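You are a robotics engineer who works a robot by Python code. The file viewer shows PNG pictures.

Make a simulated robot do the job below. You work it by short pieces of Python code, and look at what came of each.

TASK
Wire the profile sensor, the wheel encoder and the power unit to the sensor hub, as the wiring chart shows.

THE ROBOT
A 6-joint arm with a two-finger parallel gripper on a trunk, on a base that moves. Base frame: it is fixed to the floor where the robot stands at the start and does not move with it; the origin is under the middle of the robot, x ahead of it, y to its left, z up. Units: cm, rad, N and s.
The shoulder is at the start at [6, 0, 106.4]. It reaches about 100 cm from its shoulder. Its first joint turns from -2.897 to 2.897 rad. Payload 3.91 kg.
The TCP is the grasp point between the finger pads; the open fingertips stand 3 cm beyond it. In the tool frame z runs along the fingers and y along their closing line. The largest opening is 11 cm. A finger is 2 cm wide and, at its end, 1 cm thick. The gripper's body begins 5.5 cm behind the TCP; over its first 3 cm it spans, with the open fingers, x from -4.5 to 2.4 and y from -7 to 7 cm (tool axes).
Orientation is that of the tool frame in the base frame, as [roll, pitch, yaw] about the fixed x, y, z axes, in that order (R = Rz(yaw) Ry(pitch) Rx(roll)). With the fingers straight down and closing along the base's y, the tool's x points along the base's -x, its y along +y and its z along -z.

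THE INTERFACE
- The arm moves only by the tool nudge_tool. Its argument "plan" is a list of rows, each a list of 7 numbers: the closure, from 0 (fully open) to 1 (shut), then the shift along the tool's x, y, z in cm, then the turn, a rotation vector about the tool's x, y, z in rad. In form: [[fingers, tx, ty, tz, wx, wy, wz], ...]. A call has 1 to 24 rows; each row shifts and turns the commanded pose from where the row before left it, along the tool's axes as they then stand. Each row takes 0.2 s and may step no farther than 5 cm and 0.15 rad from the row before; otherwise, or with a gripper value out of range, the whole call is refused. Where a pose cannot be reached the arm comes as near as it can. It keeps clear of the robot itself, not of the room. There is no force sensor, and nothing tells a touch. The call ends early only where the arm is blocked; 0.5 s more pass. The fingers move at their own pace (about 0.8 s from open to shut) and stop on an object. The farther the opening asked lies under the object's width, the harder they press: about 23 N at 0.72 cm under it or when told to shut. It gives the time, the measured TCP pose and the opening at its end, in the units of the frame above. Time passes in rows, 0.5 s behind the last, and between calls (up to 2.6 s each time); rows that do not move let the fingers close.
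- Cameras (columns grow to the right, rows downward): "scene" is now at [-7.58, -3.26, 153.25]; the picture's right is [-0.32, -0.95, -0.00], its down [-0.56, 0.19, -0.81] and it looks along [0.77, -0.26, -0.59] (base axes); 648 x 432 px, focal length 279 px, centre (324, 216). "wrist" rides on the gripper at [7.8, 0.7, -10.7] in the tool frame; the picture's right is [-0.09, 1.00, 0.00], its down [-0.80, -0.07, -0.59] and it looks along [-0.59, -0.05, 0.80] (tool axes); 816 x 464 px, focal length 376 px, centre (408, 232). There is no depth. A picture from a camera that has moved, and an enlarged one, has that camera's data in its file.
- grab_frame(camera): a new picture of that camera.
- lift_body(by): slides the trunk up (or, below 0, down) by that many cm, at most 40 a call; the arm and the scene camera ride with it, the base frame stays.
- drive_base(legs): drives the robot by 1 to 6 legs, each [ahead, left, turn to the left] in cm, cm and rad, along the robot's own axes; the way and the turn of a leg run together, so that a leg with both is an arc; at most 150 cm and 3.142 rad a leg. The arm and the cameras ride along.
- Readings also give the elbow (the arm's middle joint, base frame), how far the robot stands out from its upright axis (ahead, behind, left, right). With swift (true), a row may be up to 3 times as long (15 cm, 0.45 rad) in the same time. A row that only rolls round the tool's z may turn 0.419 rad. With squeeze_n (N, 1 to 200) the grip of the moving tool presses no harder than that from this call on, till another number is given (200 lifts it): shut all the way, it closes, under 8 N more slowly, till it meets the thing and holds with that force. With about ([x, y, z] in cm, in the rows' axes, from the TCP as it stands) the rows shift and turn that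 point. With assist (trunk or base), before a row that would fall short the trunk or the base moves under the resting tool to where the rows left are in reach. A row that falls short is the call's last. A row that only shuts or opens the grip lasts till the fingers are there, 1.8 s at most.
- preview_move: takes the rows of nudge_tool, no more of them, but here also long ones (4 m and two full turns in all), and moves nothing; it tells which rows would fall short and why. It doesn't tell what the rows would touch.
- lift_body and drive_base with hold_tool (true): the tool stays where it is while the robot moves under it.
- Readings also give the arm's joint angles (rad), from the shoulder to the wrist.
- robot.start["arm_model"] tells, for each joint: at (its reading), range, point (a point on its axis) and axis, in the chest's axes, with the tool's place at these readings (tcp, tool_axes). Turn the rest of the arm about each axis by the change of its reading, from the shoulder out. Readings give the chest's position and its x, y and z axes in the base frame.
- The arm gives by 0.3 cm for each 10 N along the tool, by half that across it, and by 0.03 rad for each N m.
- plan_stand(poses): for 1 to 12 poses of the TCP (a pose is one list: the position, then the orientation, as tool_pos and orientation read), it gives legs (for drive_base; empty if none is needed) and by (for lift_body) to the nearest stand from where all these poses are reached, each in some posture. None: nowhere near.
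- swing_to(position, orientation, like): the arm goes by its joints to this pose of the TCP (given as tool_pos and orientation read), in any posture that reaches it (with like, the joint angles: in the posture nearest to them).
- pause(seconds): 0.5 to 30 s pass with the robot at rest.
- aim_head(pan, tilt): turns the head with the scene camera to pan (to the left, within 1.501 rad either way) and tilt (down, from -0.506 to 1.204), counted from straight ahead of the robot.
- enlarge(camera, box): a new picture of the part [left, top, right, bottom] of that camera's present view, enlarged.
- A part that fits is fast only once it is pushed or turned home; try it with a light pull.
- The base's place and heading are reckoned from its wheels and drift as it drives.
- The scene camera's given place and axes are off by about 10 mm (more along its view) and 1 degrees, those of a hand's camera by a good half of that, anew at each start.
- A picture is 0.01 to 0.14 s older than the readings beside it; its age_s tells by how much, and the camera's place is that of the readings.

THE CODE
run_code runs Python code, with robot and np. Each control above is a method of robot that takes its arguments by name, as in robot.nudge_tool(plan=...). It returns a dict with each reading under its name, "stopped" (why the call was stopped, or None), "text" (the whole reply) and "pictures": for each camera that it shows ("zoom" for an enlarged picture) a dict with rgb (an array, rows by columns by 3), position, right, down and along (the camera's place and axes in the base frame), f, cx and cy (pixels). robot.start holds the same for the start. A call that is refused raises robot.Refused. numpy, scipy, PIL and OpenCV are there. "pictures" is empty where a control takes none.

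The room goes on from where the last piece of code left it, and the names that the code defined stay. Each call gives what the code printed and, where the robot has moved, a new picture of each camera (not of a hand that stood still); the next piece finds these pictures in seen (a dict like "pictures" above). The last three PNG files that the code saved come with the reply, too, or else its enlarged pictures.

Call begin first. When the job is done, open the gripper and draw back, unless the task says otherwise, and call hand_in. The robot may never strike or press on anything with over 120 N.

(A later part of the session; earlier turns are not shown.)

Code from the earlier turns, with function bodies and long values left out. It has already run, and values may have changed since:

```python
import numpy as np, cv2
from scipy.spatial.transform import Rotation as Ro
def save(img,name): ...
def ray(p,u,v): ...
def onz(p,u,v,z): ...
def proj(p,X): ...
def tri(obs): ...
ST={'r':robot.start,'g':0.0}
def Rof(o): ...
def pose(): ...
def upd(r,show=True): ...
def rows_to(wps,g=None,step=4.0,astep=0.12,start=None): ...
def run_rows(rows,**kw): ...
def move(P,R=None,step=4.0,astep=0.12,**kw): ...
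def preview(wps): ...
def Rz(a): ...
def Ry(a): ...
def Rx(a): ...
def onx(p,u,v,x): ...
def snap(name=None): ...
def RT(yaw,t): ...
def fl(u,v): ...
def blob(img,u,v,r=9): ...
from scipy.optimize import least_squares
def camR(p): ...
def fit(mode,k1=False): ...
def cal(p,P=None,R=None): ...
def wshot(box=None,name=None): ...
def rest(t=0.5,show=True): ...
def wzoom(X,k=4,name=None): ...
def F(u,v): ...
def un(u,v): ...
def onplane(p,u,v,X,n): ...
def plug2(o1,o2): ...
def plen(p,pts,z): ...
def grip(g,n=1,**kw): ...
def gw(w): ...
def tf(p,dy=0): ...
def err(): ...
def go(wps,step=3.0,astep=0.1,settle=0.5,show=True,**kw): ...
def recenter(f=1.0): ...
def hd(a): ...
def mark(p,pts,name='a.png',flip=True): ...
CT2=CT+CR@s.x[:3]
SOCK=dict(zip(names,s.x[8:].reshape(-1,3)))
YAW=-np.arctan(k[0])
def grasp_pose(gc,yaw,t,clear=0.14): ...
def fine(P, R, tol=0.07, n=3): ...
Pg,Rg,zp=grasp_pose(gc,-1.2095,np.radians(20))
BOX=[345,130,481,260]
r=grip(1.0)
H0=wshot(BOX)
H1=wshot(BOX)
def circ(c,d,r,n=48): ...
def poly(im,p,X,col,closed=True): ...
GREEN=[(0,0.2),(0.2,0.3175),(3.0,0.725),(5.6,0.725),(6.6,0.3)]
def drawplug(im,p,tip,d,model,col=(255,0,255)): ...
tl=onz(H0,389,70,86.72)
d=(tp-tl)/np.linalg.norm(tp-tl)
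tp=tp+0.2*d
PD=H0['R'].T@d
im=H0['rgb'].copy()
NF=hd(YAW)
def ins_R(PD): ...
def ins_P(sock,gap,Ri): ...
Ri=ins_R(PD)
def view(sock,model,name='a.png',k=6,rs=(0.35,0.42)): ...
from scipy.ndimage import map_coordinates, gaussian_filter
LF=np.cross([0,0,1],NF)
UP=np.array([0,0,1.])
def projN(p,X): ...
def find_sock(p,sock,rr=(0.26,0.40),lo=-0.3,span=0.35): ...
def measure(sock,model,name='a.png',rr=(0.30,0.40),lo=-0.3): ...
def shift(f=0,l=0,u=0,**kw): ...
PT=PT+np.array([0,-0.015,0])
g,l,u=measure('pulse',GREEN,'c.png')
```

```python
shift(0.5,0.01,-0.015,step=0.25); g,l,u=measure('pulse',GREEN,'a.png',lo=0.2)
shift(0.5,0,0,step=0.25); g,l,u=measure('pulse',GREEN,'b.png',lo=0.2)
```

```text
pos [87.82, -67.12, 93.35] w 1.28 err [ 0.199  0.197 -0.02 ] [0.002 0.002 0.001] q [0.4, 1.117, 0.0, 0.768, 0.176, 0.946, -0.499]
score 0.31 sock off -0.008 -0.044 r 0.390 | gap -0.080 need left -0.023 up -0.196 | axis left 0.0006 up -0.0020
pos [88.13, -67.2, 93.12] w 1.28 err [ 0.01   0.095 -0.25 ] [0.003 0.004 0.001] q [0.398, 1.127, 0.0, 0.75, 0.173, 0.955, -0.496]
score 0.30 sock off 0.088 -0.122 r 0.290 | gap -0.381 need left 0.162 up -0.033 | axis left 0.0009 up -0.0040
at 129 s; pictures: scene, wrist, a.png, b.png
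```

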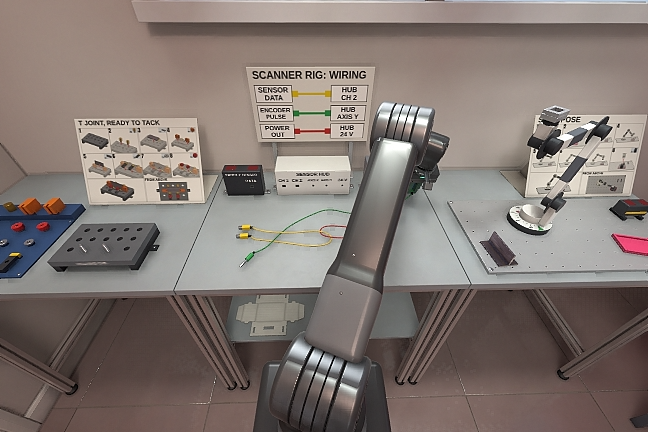

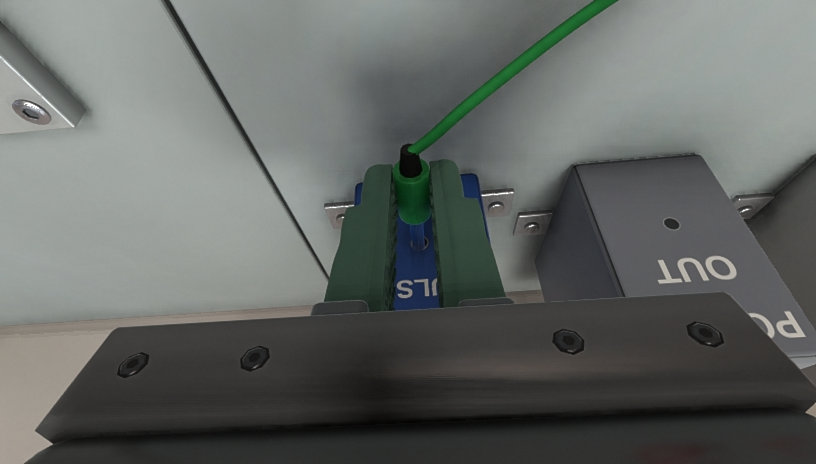

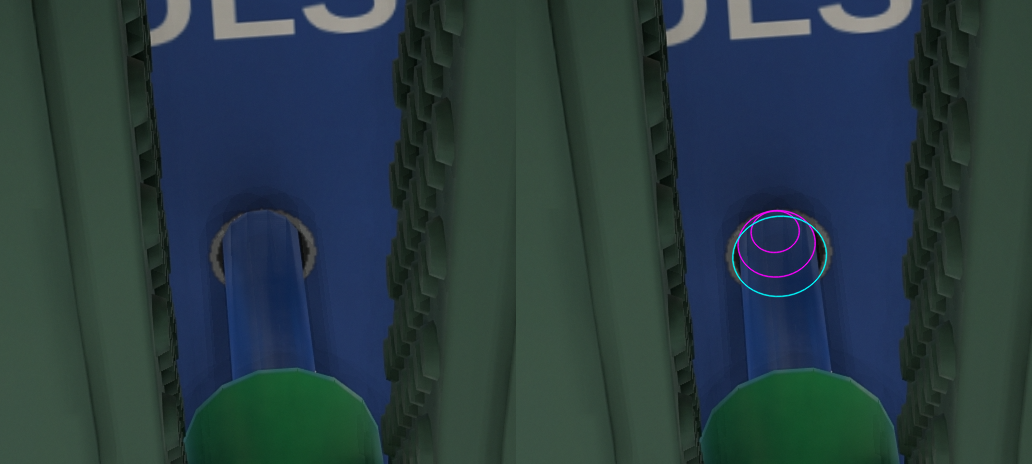

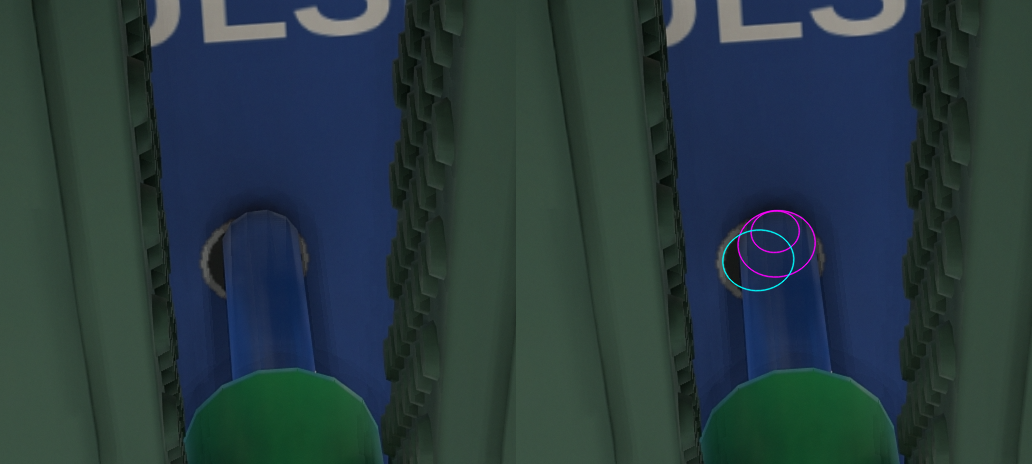

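```python
o=SOCK['ay'].copy()
yy=dict(data=28,ch1=16,ch2=11,ax=5,ay=0,v24=-6,out=-19,pulse=-31)
o=np.mean([SOCK[n]-yy[n]*LF for n in yy],axis=0)
for n in yy: print(n,SOCK[n]-(o+yy[n]*LF))
SOCK={n:o+yy[n]*LF for n in yy}; print(o)
P,R=pose()
pa=wzoom(P+R@PT,6,'a.png'); pb=wzoom(SOCK['out'],6,'b.png')
sc,a,b,r=find_sock(pb,'out',(0.26,0.36),-1); print(sc,a,b,r)
uo=proj(pb,SOCK['out']+a*LF+b*UP)
up_=(816-(150+255),464-260)
def solve_shift(obs):
    f=lambda d:np.concatenate([proj(p,X-d)-np.array(uv) for p,X,uv in obs])
    s=least_squares(f,np.zeros(3)); return s.x,s.fun
dl,rs=solve_shift([(pa,SOCK['pulse'],up_),(pb,SOCK['out'],uo)]);print(dl,rs)
e=SOCK['pulse']-(P+dl+R@PT); print('gap',e@NF,'left',e@LF,'up',e@UP)
```

```text
data [ 0.005  0.019 -0.054]
ch1 [-0.042 -0.002  0.008]
ch2 [-0.005  0.009 -0.004]
ax [-0.006 -0.012 -0.017]
ay [ 0.073 -0.023 -0.011]
v24 [ 0.013 -0.024 -0.024]
out [-0.036 -0.011  0.091]
pulse [-0.001  0.044  0.011]
[ 91.992 -36.014  90.625]
0.995026340242299 0.010000000000000335 -0.13399999999999979 0.32500000000000007
[-0.028 -0.029  0.142] [-0.082 -1.116  0.079  1.079]
gap -0.3525306847614451 left 0.05815732555373183 up -0.06452970297624461
at 129 s; pictures: a.png, b.png
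```

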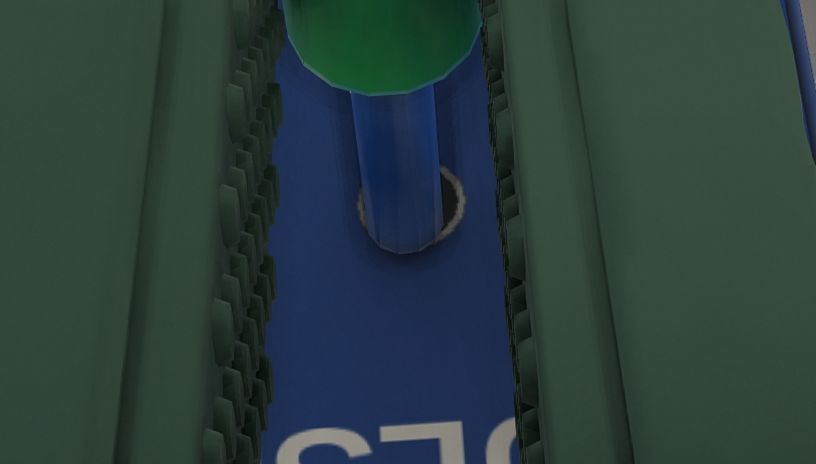

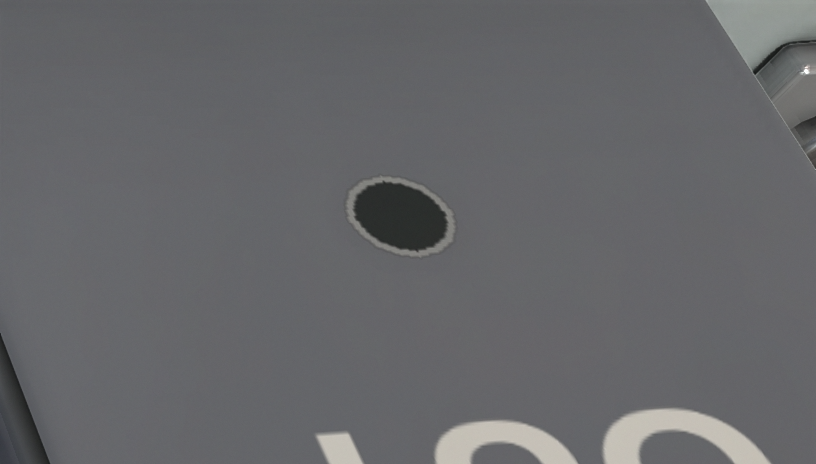

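```python
GREEN=[(0,0.17),(0.15,0.3175),(3.0,0.7),(5.6,0.7),(6.6,0.3)]
PT0=PT.copy()
PT=CT2+(PT-0.05*PD-CT2)*0.981
RAD=dict(pulse=0.375,ay=0.375,ax=0.375,out=0.325,v24=0.325)
def find_rect(p,sock,span=0.35,top_only=False):
    g=gaussian_filter(p['rgb'].astype(float).mean(2),1.0)
    def score(a,b,hw,hh):
        c=SOCK[sock]+a*LF+b*UP; t=np.linspace(-0.85,0.85,14); ts=t[t>0] if top_only else t
        pts=[np.outer(t*hw,LF)+hh*UP,np.outer(ts*hh,UP)+hw*LF,np.outer(ts*hh,UP)-hw*LF]; ns=[UP,LF,-LF]
        if not top_only: pts.append(np.outer(t*hw,LF)-hh*UP); ns.append(-UP)
        N=np.concatenate([np.tile(n,(len(q),1)) for n,q in zip(ns,pts)]); X=c+np.concatenate(pts)
        u,v=projN(p,X+0.02*N);u2,v2=projN(p,X-0.02*N)
        ins=map_coordinates(g,[v2-.5,u2-.5],order=1,mode='nearest')
        return np.mean(np.clip((map_coordinates(g,[v-.5,u-.5],order=1,mode='nearest')-ins)/(ins+10),-1,1))
    best=max((score(a,b,0.65,0.45),a,b) for a in np.arange(-span,span,0.02) for b in np.arange(-span,span,0.02))
    _,a0,b0=best
    best=max((score(a,b,0.65*k,0.45*k),a,b,k) for a in a0+np.arange(-.03,.031,0.005) for b in b0+np.arange(-.03,.031,0.005) for k in(0.98,1,1.02))
    return best
def see(sock,p=None,partial=False):
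    p=p or wzoom(SOCK[sock],6)
    if sock in RAD: sc,a,b,r=find_sock(p,sock,(RAD[sock]-0.01,RAD[sock]+0.011),-0.3 if partial else -1)
    else: sc,a,b,r=find_rect(p,sock,top_only=partial)
    return p,SOCK[sock],proj(p,SOCK[sock]+a*LF+b*UP),sc
def rectpts(c,hw,hh,a=None,b=None):
    a=LF if a is None else a; b=UP if b is None else b
    return np.array([c+hw*a+hh*b,c-hw*a+hh*b,c-hw*a-hh*b,c+hw*a-hh*b])
def measure2(sock,refs,model,name='a.png',own=True):
    P,R=pose(); p=wzoom(P+R@PT,6)
    ob=([see(sock,p,True)] if own else [])+[see(n) for n in refs]
    dl,rs=solve_shift([o[:3] for o in ob])
    tip=P+R@PT; c=SOCK[sock]-dl; e=c-tip; im=p['rgb'].copy(); dd=R@PD
    if model=='rect':
        b_=np.cross(dd,R[:,1]); 
        poly(im,p,rectpts(tip,0.45,0.25,R[:,1],b_),(255,0,255));poly(im,p,rectpts(tip-0.15*dd,0.6,0.4,R[:,1],b_),(255,0,255))
        poly(im,p,rectpts(c,0.65,0.45),(0,255,255))
    else:
        drawplug(im,p,tip,dd,model[:3]); poly(im,p,circ(c,NF,RAD[sock]),(0,255,255))
    save(np.hstack([p['rgb'][::-1,::-1][:,150:-150],im[::-1,::-1][:,150:-150]]),name)
    print('scores',[round(o[3],2) for o in ob],'res',np.round(rs,1),'dl',dl,f'| gap {e@NF:.3f} need left {e@LF:.3f} up {e@UP:.3f} | axis left {dd@LF:.4f} up {dd@UP:.4f}')
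    return e@NF,e@LF,e@UP
shift(-0.9,0,0); g,l,u=measure2('pulse',['out'],GREEN)
shift(g-0.4,l,u); g,l,u=measure2('pulse',['out'],GREEN,'b.png')
```

```text
pos [87.42, -67.4, 93.33] w 1.28 err [ 0.199 -0.066 -0.04 ] [0.003 0.001 0.002] q [0.405, 1.11, 0.0, 0.784, 0.178, 0.937, -0.508]
scores [np.float64(0.88), np.float64(0.99)] res [-0.  -0.3  0.   0.3] dl [-0.07   0.066 -0.009] | gap 0.751 need left 0.116 up -0.322 | axis left 0.0019 up -0.0010
pos [87.65, -67.16, 93.12] w 1.28 err [0.083 0.043 0.072] [0.003 0.001 0.002] q [0.4, 1.119, 0.0, 0.771, 0.176, 0.939, -0.503]
scores [np.float64(1.0), np.float64(1.0)] res [-0.1 -1.   0.1  0.9] dl [ 0.054 -0.027 -0.038] | gap 0.391 need left -0.015 up -0.084 | axis left 0.0019 up -0.0010
at 132 s; pictures: scene, wrist, a.png, b.png
```

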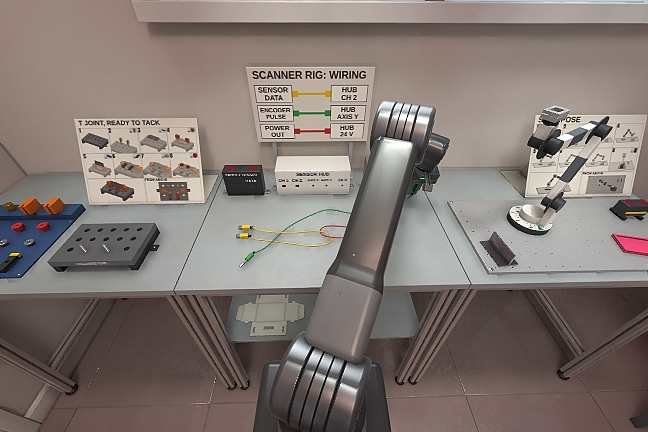

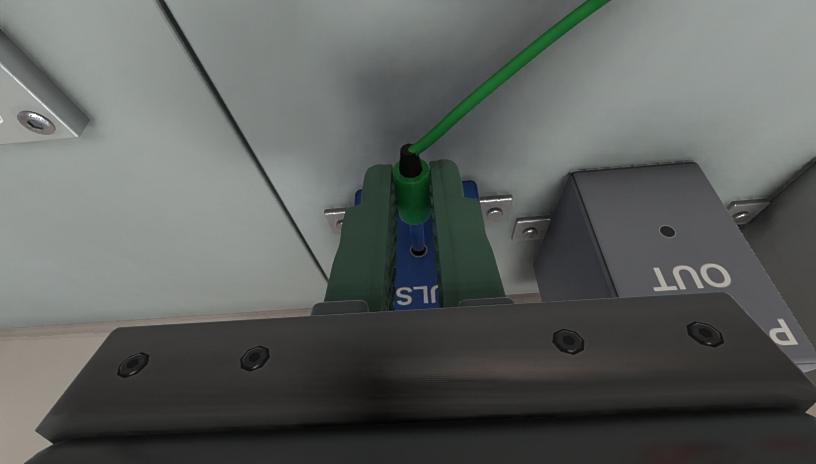

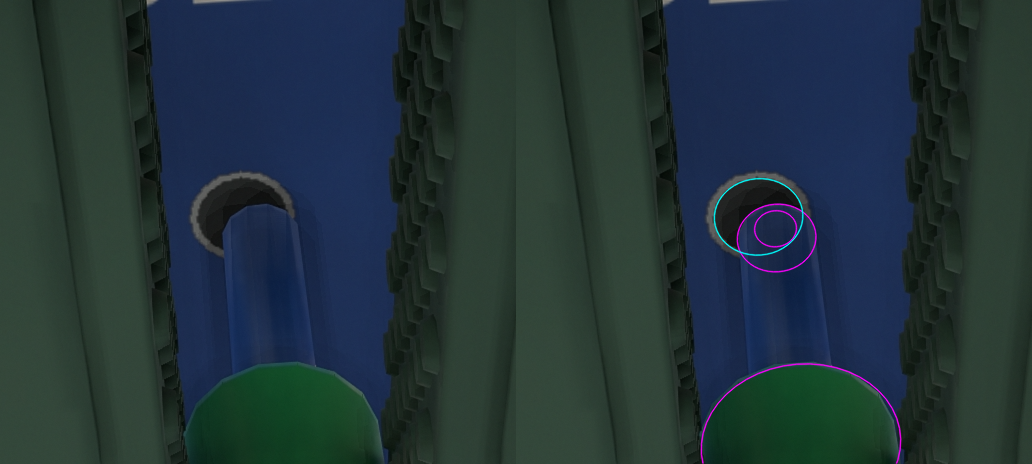

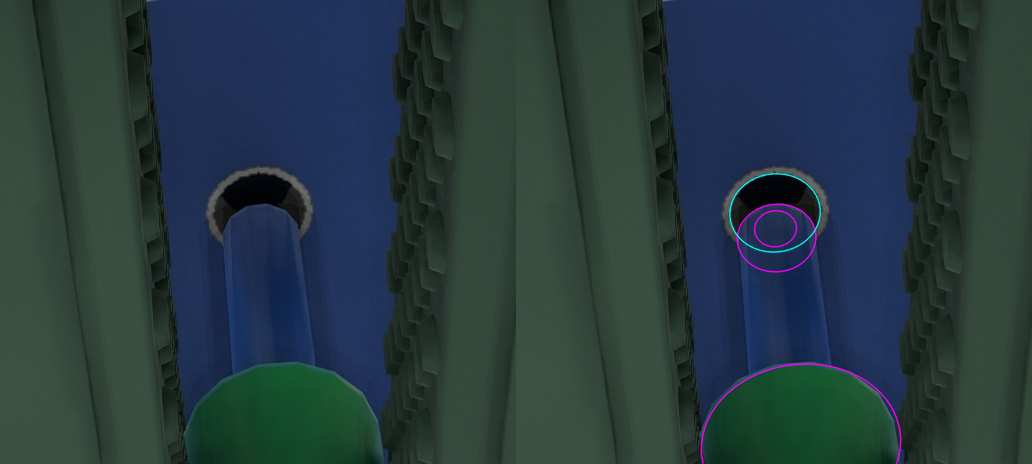

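```python
shift(0.2,l,u,step=0.25); g,l,u=measure2('pulse',['out'],GREEN,'a.png')
shift(0.3,0,0,step=0.25); g,l,u=measure2('pulse',['out'],GREEN,'b.png')
shift(0.3,0,0,step=0.25); g,l,u=measure2('pulse',['out'],GREEN,'c.png')
```

```text
pos [88.09, -67.28, 92.83] w 1.28 err [ 0.323 -0.071 -0.134] [0.003 0.001 0.002] q [0.4, 1.127, 0.0, 0.759, 0.176, 0.944, -0.501]
scores [np.float64(0.94), np.float64(0.99)] res [-0.  -0.7  0.   0.6] dl [-0.106  0.012  0.125] | gap 0.115 need left 0.078 up 0.044 | axis left 0.0019 up -0.0010
pos [88.21, -67.2, 92.91] w 1.28 err [ 0.143 -0.004 -0.054] [0.002 0.001 0.002] q [0.398, 1.133, 0.0, 0.75, 0.175, 0.948, -0.496]
scores [np.float64(1.0), np.float64(1.0)] res [-0.1 -1.3  0.1  1.3] dl [-0.007  0.038  0.047] | gap -0.109 need left -0.015 up 0.041 | axis left 0.0016 up -0.0010
pos [88.48, -67.16, 92.94] w 1.28 err [ 0.113  0.023 -0.024] [ 0.002 -0.001  0.002] q [0.396, 1.138, 0.0, 0.737, 0.173, 0.953, -0.492]
scores [np.float64(1.0), np.float64(0.99)] res [-0.1 -1.3  0.1  1.3] dl [0.079 0.009 0.08 ] | gap -0.469 need left -0.010 up -0.032 | axis left 0.0016 up 0.0010
at 135 s; pictures: scene, wrist, a.png, b.png, c.png
```

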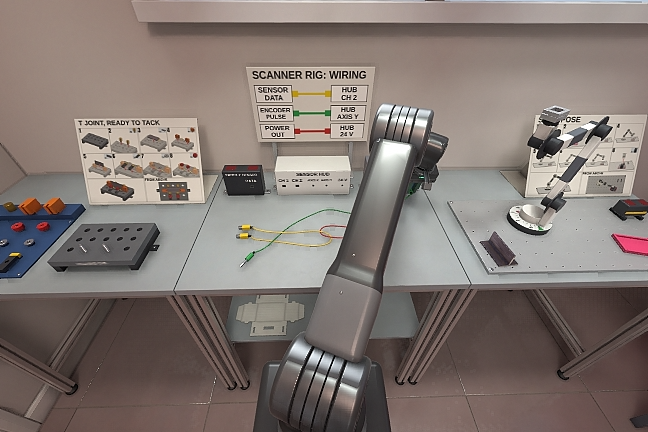

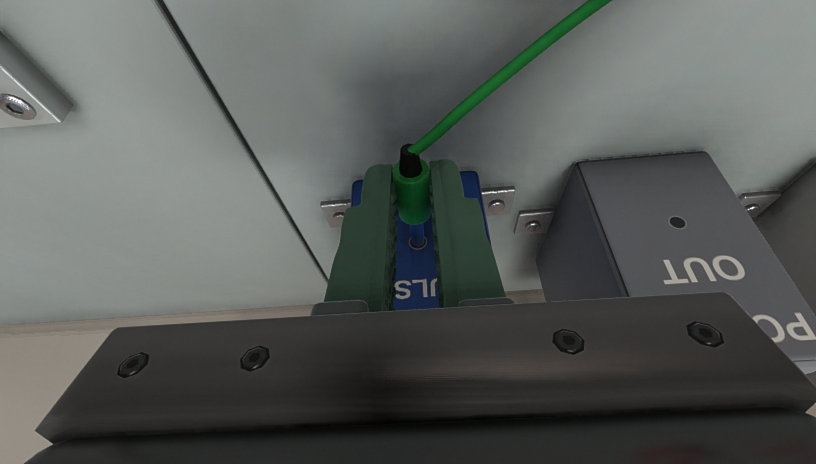

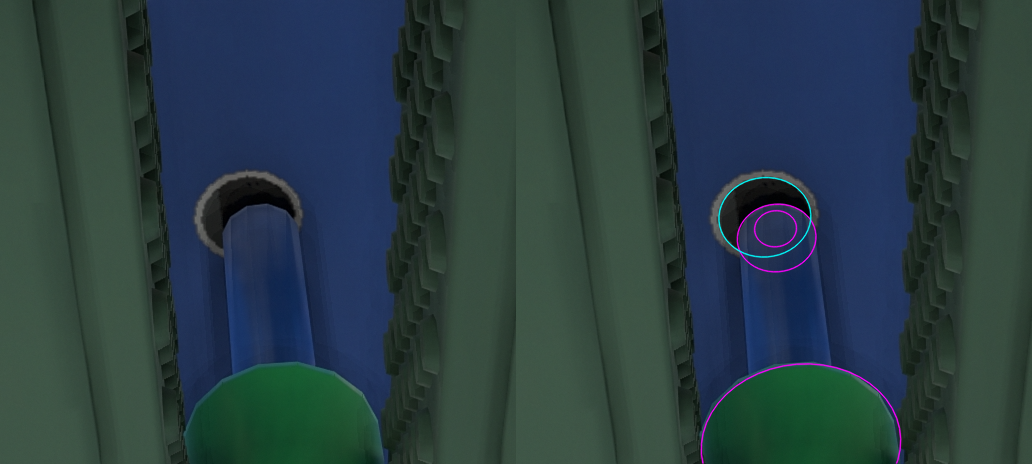

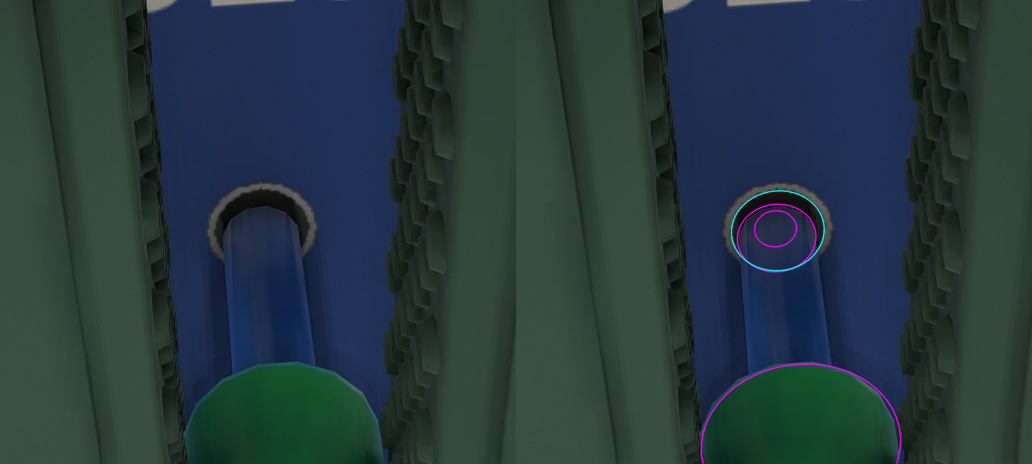

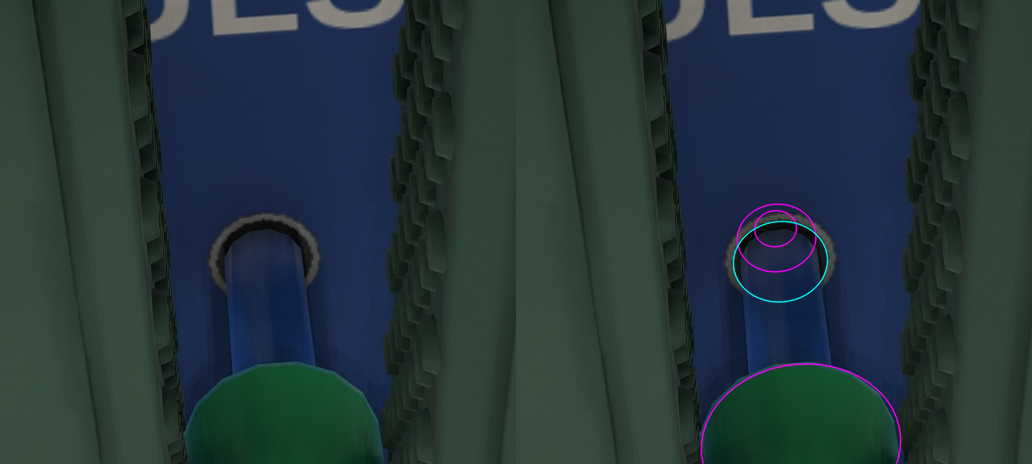

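```python
def status(sock,name=None,k=4):
    P,R=pose(); e=SOCK[sock]-(P+R@PT); C,Rc=ST['C']; ec=SOCK[sock]-(C+Rc@PT)
    print(f'read gap {e@NF:.2f} left {e@LF:.2f} up {e@UP:.2f} | cmd gap {ec@NF:.2f} left {ec@LF:.2f} up {ec@UP:.2f} w',ST['r']['grip_width'],'pitch',ST['r']['orientation'][1])
    p=wshot([312,135,516,251+20]); return p['rgb'][::-1,::-1][:,200:-200]
ims=[status('pulse')]
for f in(1.0,1.0,0.5):
    r=shift(f,0,0,step=0.25,show=False); ims.append(status('pulse'))
    if r['stopped']: break
save(np.hstack(ims),'a.png')
```

```text
read gap -0.39 left -0.00 up 0.05 | cmd gap -0.27 left 0.03 up 0.03 w 1.28 pitch 0.348
read gap -1.11 left -0.01 up 0.01 | cmd gap -1.27 left 0.03 up 0.03 w 1.28 pitch 0.349
read gap -1.97 left -0.04 up -0.10 | cmd gap -2.27 left 0.03 up 0.03 w 1.28 pitch 0.342
read gap -2.63 left 0.11 up 0.02 | cmd gap -2.77 left 0.03 up 0.03 w 1.28 pitch 0.343
at 140 s; pictures: scene, wrist, a.png
```

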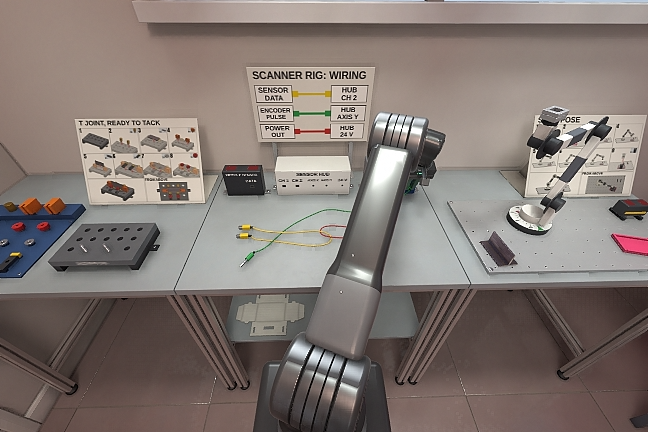

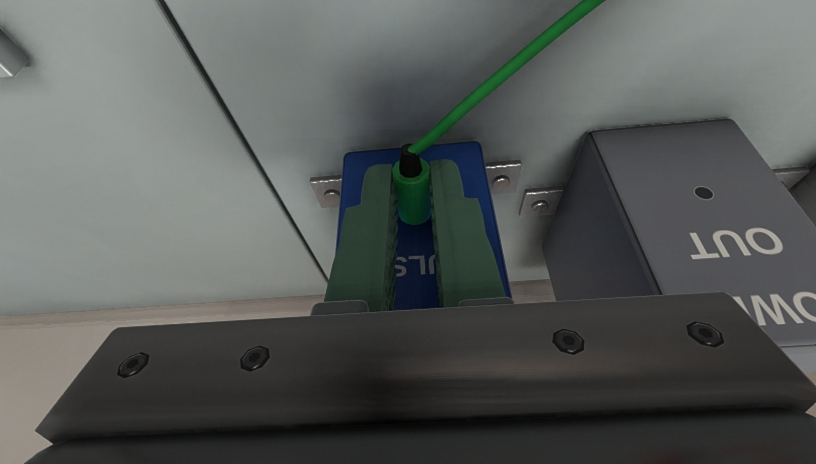

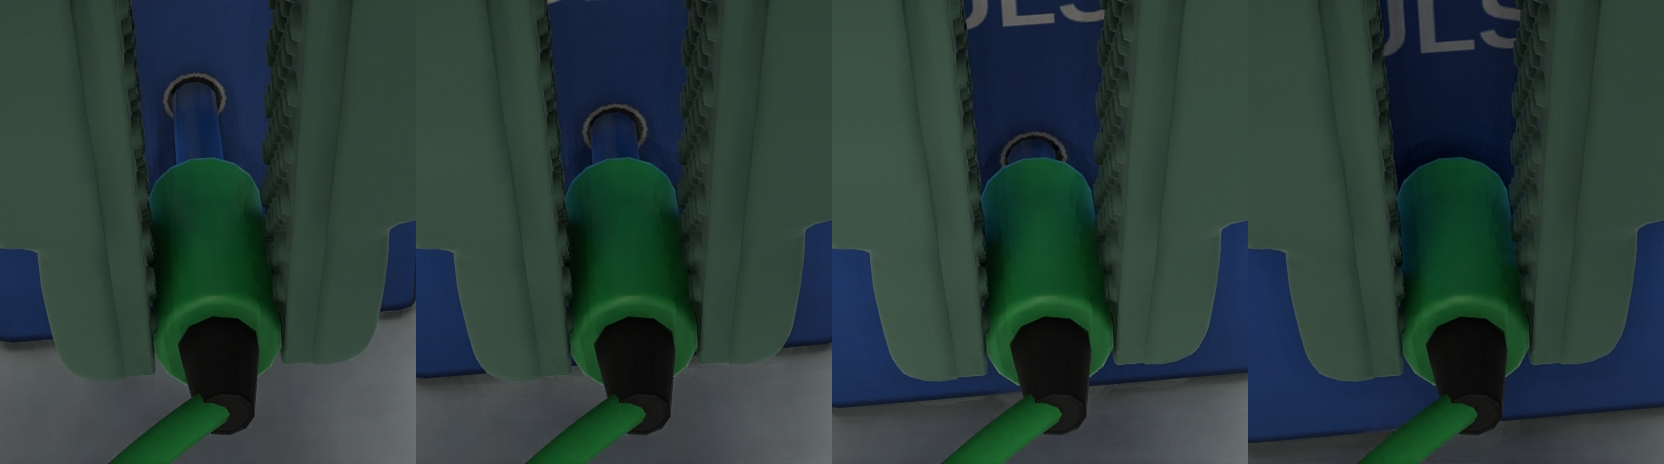

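```python
def depth(sock,refs):
    # true advance, with the plug held on the socket's axis
    P,R=pose(); ob=[see(n) for n in refs]; tip=P+R@PT
    f=lambda x:np.r_[np.concatenate([proj(p,X-(SOCK[sock]+x[0]*NF+x[1]*LF+x[2]*UP-tip))-np.array(uv) for p,X,uv,sc in ob])/1.5,x[1]/0.03,x[2]/0.05]
    s=least_squares(f,[1,0,0]); return np.round(s.x,3),[round(float(o[3]),2) for o in ob]
ims=[status('pulse')]; print(depth('pulse',['out']))
for f in(0.25,0.25,0.25):
    r=shift(f,0,0,step=0.25,show=False); ims.append(status('pulse')); print(depth('pulse',['out']))
    if r['stopped']: break
save(np.hstack(ims),'a.png')
```

```text
read gap -2.63 left 0.11 up 0.02 | cmd gap -2.77 left 0.03 up 0.03 w 1.28 pitch 0.343
(array([2.586, 0.009, 0.029]), [0.99])
read gap -2.72 left -0.03 up 0.00 | cmd gap -3.02 left 0.03 up 0.03 w 1.28 pitch 0.341
(array([2.801, 0.005, 0.018]), [0.99])
read gap -2.83 left -0.11 up 0.06 | cmd gap -3.27 left 0.03 up 0.03 w 1.28 pitch 0.337
(array([2.894, 0.009, 0.03 ]), [1.0])
read gap -2.84 left -0.10 up 0.06 | cmd gap -3.52 left 0.03 up 0.03 w 1.27 pitch 0.332
(array([2.898, 0.008, 0.026]), [0.99])
at 143 s; pictures: scene, wrist, a.png
```

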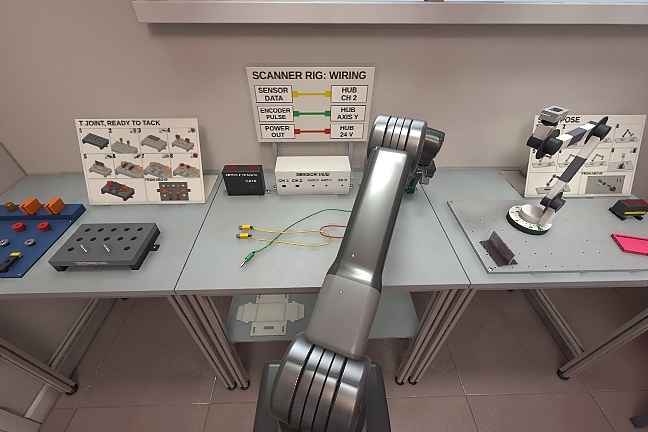

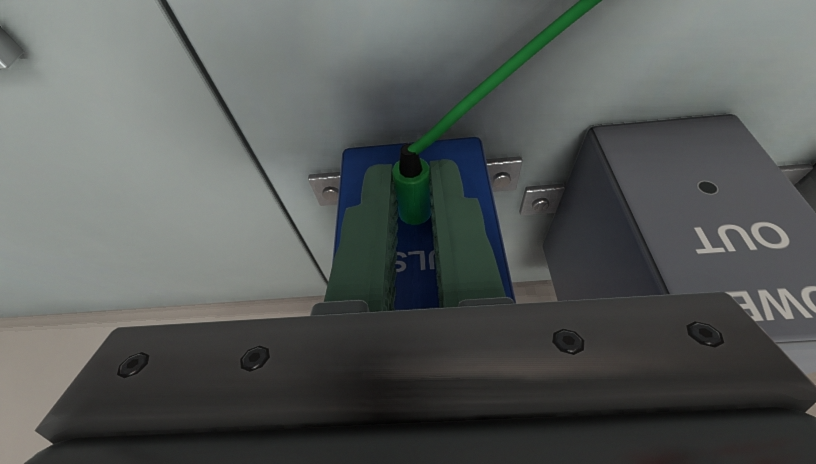

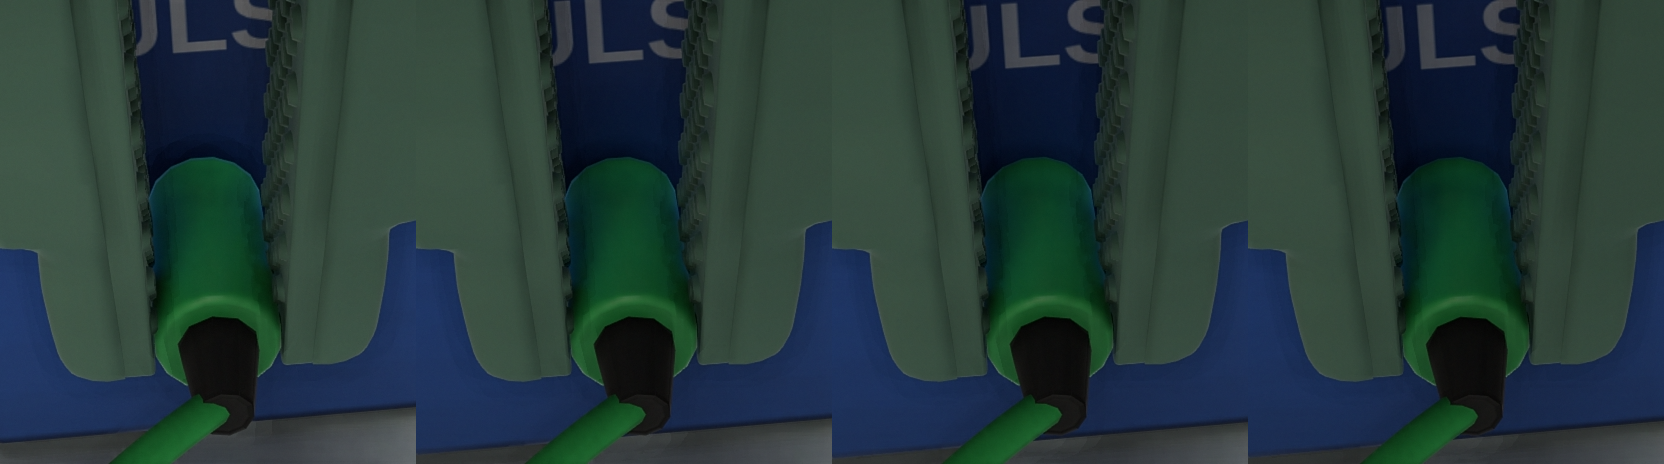

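```python
ims=[]
for f in(-0.4,-0.25,-0.2):
    r=shift(f,0,0,step=0.25,show=False); ims.append(status('pulse')); print(depth('pulse',['out']))
save(np.hstack(ims),'a.png')
```

```text
read gap -2.83 left -0.11 up 0.07 | cmd gap -3.12 left 0.03 up 0.03 w 1.27 pitch 0.336
(array([2.923, 0.01 , 0.032]), [0.99])
read gap -2.83 left -0.11 up 0.05 | cmd gap -2.87 left 0.03 up 0.03 w 1.27 pitch 0.345
(array([2.933, 0.013, 0.044]), [0.99])
read gap -2.83 left 0.00 up 0.00 | cmd gap -2.67 left 0.03 up 0.03 w 1.27 pitch 0.351
(array([2.919, 0.012, 0.04 ]), [0.99])
at 146 s; pictures: scene, wrist, a.png
```

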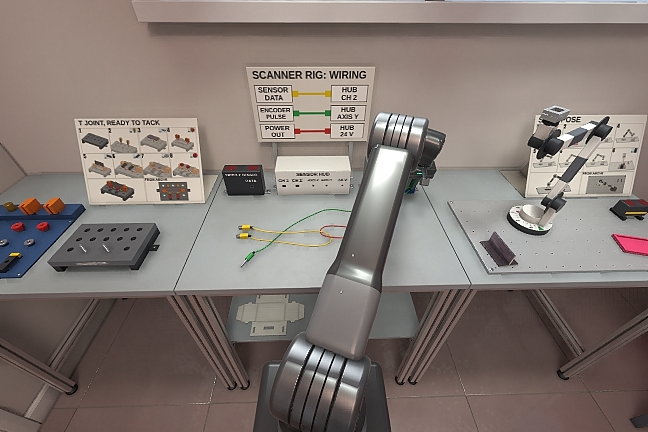

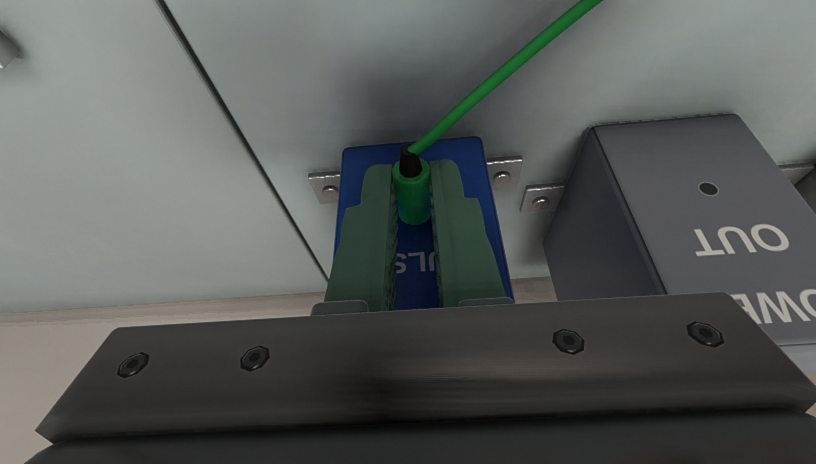

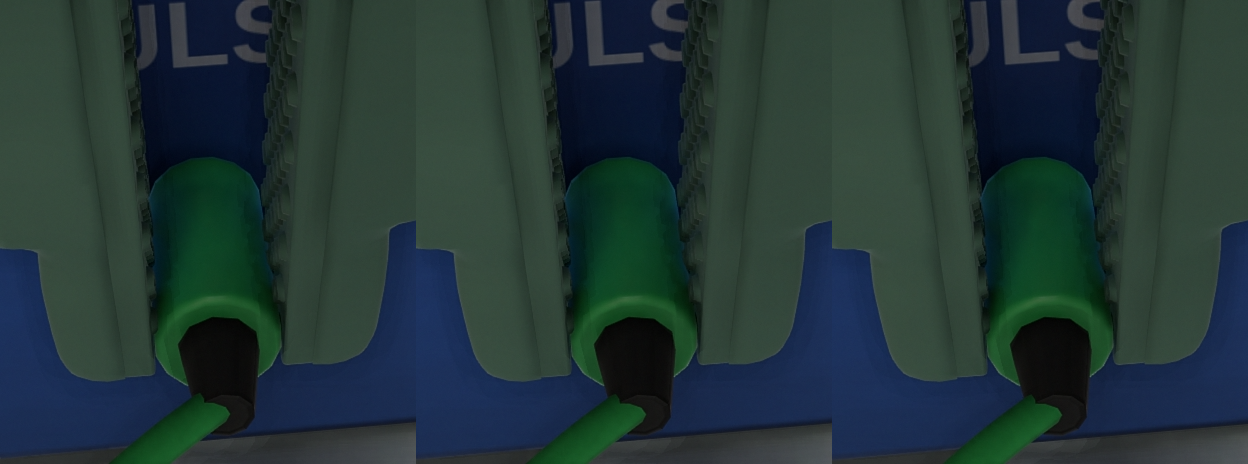

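```python
shift(0.45,0,0,step=0.25,show=False); shift(-0.25,0,0,step=0.25,show=False)
grip(gw(3.2))
C,Rc=ST['C']
go([(C-1.5*NF+[0,0,2.5],Rc),(C-5*NF+[0,0,6],Rc)],step=1.5)
go([([84,-71,99],RT(1.25,0.1))])
p=wzoom(SOCK['pulse']-1.5*NF,5,'a.png')
```

```text
t 149.3 pos [91.3, -66.98, 93.01] ori [3.137, 0.342, -3.104] w 3.15 q [0.379, 1.197, 0.0, 0.611, 0.157, 1.019, -0.459] stopped None
pos [86.15, -67.05, 99.03] w 3.15 err [0.181 0.236 0.066] [0.004 0.005 0.   ] q [0.407, 1.018, 0.0, 0.805, 0.169, 1.011, -0.494]
pos [84.22, -70.92, 98.98] w 3.15 err [ 0.22  0.08 -0.02] [0.003 0.003 0.003] q [0.454, 1.192, 0.0, 0.429, 0.099, 1.532, -1.693]
at 155 s; pictures: scene, wrist, a.png
```

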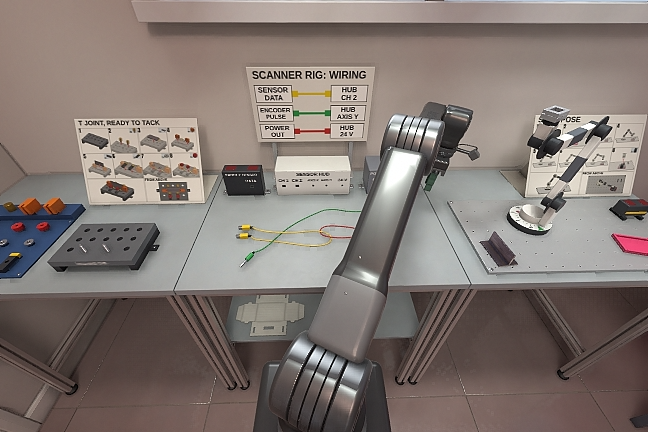

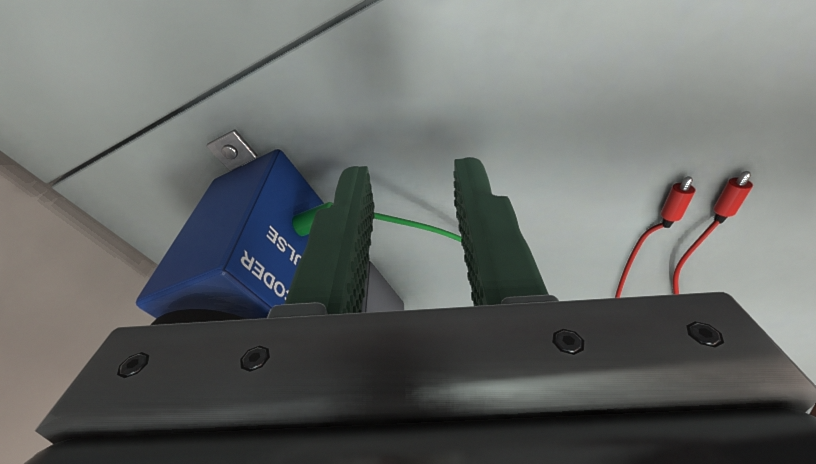

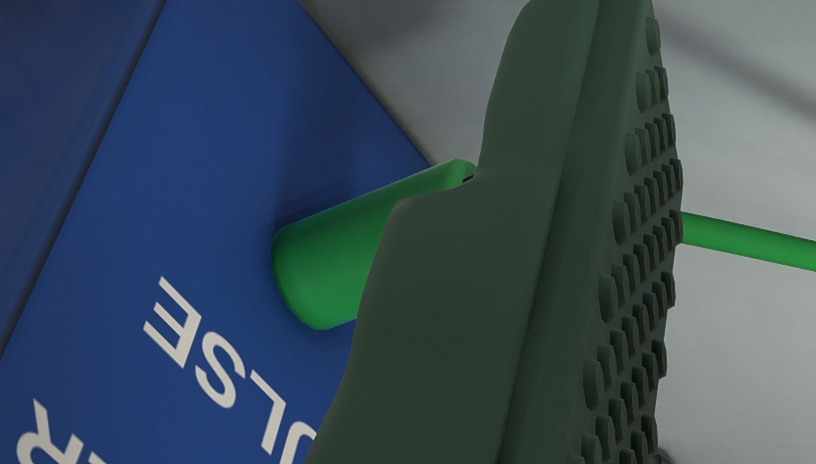

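```python
C,Rc=ST['C']; ST['C']=(C+[0.15,0.1,0],Ro.from_rotvec([0.002,0.002,0.001]).as_matrix()@Rc)
go([([76,-62,99],RT(0.5,0.1)),([68,-56,96],RT(0,0.1))])
E1=wshot(); E1z=wzoom([67.5,-55.5,86.7],3,'a.png')
go([([68.5,-54.5,95],RT(-1.65,0.17))])
E2=wshot(); E2z=wzoom([67.5,-55.5,86.7],3,'b.png')
```

```text
pos [68.13, -55.88, 95.95] w 3.15 err [ 0.13  0.12 -0.05] [-0.004 -0.     0.004] q [0.295, 0.723, 0.0, 1.489, 0.033, 0.833, -0.304]
pos [68.66, -54.45, 95.01] w 3.15 err [0.16 0.05 0.01] [-0.003 -0.001  0.004] q [0.192, 0.757, 0.0, 1.51, -0.225, 0.866, 1.62]
at 163 s; pictures: scene, wrist, a.png, b.png
```

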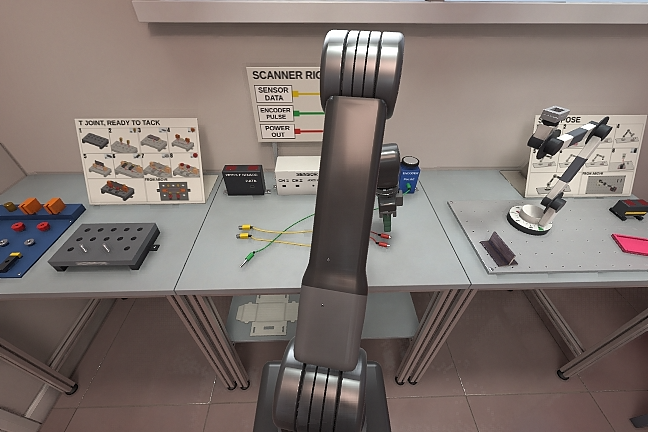

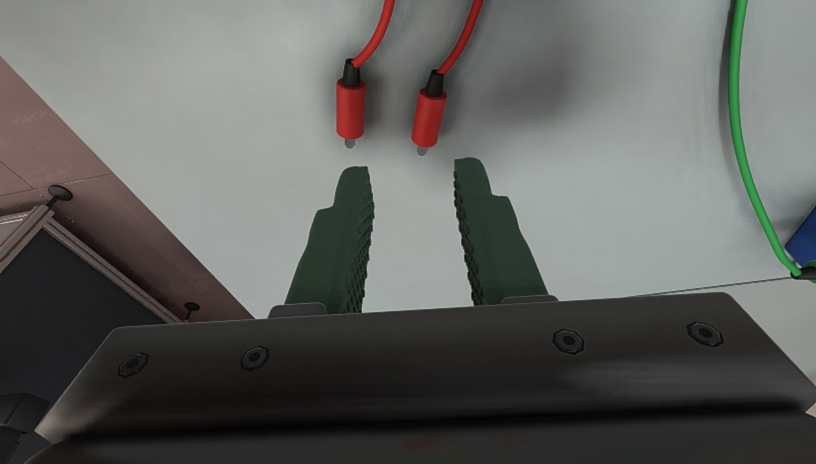

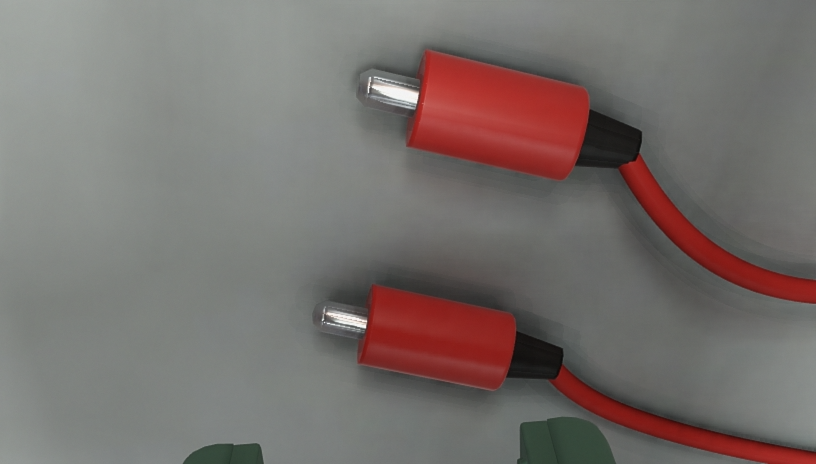

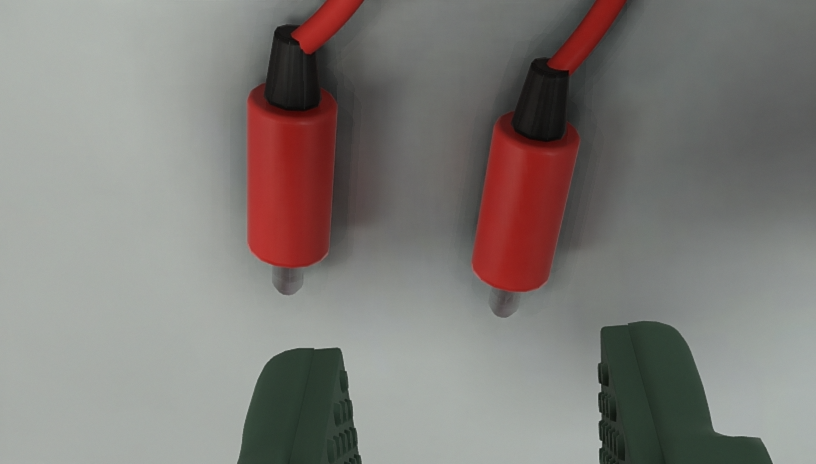

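```python
R1=plug2([(E1z,313,315),(E2z,503,310)],[(E1z,560,363),(E2z,550,66)])
R2=plug2([(E1z,358,86),(E2z,288,287)],[(E1z,638,146),(E2z,294,34)])
a,b,d=R2;n=np.cross(d,np.cross(d,E1z['along']))
pp=[onplane(E1z,u,v,a,n) for u,v in[(427,50),(407,146),(588,88),(567,180),(400,74),(392,112)]]
print([round(float((a-x)@d),2) for x in pp],np.linalg.norm(pp[0]-pp[1]),np.linalg.norm(pp[4]-pp[5]))
tip,tail,d=R1
gc=tail+2.1*d; gc[2]=86.72
grip(gw(2.8))
Pg,Rg,zp=grasp_pose(gc,np.arctan2(d[1],d[0]),np.radians(10)); print(Pg,zp)
go([(Pg+[0,0,2.0],Rg)],step=1.5)
fine(Pg+[0,0,2.0],Rg,tol=0.1,n=1)
RP1=wshot([280,100,552,255]); mark(RP1,[tip,tail,gc],flip=False)
```

```text
tip [ 68.88  -57.301  86.755] [0.05, 0.05] tail [ 70.142 -52.941  86.888] [0.07, 0.07] len 4.5416405550891445 yaw -1.8526187171231894 pitch -0.0293643971680395
tip [ 65.179 -56.168  86.738] [0.06, 0.06] tail [ 66.436 -51.834  86.847] [0.11, 0.11] len 4.513278797674561 yaw -1.8530399704137814 pitch -0.024020787542929106
[1.0, 0.93, 3.62, 3.52, 0.64, 0.61] 1.531750410141243 0.6052065696595613
t 163.7 pos [68.64, -54.48, 94.98] ori [-3.141, 0.172, 1.495] w 2.77 q [0.192, 0.759, 0.0, 1.508, -0.225, 0.869, 1.618] stopped None
[ 69.641 -54.672  89.268] 2.560930498708479
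pos [69.61, -54.72, 91.31] w 2.77 err [-0.031 -0.048  0.042] [-0.002 -0.001  0.001] q [0.188, 0.852, 0.0, 1.463, -0.232, 0.857, 1.834]
fine [ 69.61 -54.72  91.31] [-0.031 -0.048  0.042] [-0.002 -0.001  0.001]
at 165 s; pictures: scene, wrist, a.png
```

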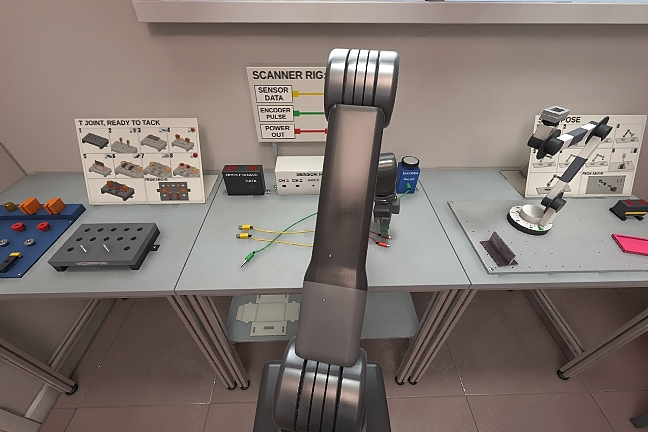

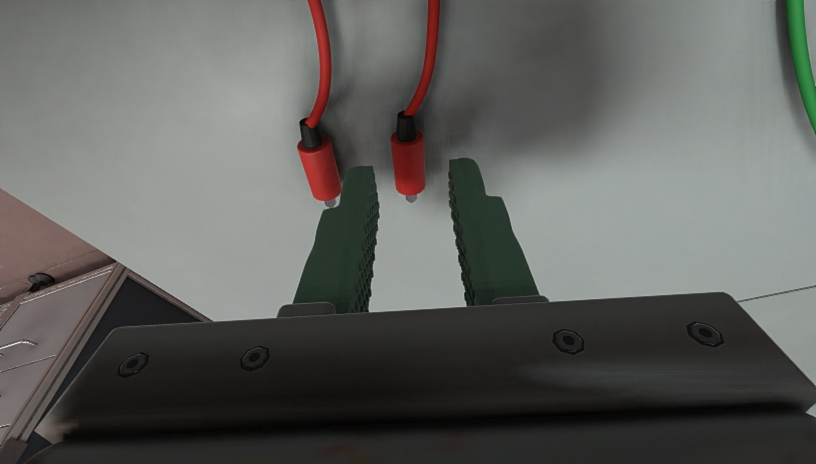

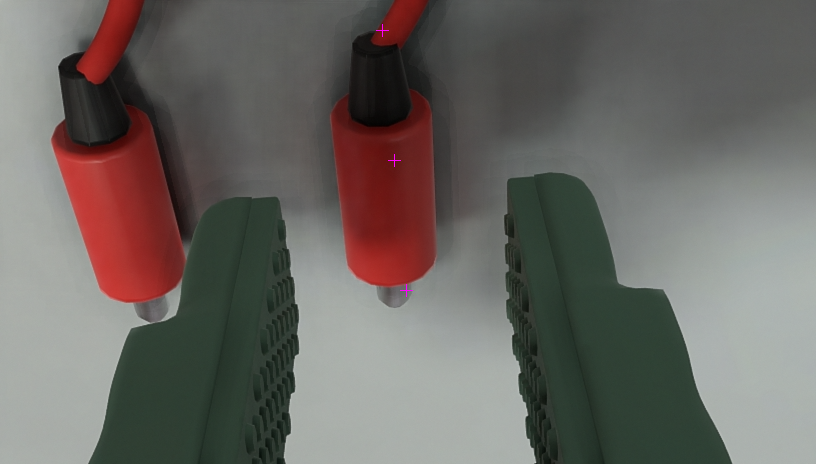

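```python
off=onz(RP1,376,44,86.8)-tail; off[2]=0; print(off)
C,Rc=ST['C']
go([(C+off,Rc)],show=False,settle=0); go([(C+off-[0,0,2.03],Rc)],step=0.7)
HB=[312,135,516,251]
H00=wshot(HB)
r=grip(1.0); rest()
H0=wshot(HB)
C,Rc=ST['C']
if not r['stopped']: go([(C+[0,0,4],Rc)],step=1.5)
H1=wshot(HB)
save(H00['rgb'],'a.png');save(H0['rgb'],'b.png');save(H1['rgb'],'c.png')
```

```text
[-0.16  -0.187  0.   ]
pos [69.47, -54.87, 89.35] w 2.77 err [-0.011 -0.011  0.112] [-0.002 -0.001  0.002] q [0.197, 0.885, 0.0, 1.475, -0.243, 0.812, 1.843]
t 168.9 pos [69.45, -54.85, 89.32] ori [3.14, 0.176, 1.291] w 1.25 q [0.195, 0.885, 0.0, 1.475, -0.243, 0.812, 1.843] stopped None
t 169.4 pos [69.45, -54.86, 89.32] ori [3.14, 0.176, 1.291] w 1.25 q [0.197, 0.885, 0.0, 1.475, -0.243, 0.812, 1.843] stopped None
pos [69.52, -55.06, 93.31] w 1.25 err [ 0.039 -0.201  0.072] [-0.002 -0.001  0.002] q [0.197, 0.817, 0.0, 1.456, -0.225, 0.897, 1.813]
at 171 s; pictures: scene, wrist, a.png, b.png, c.png
```

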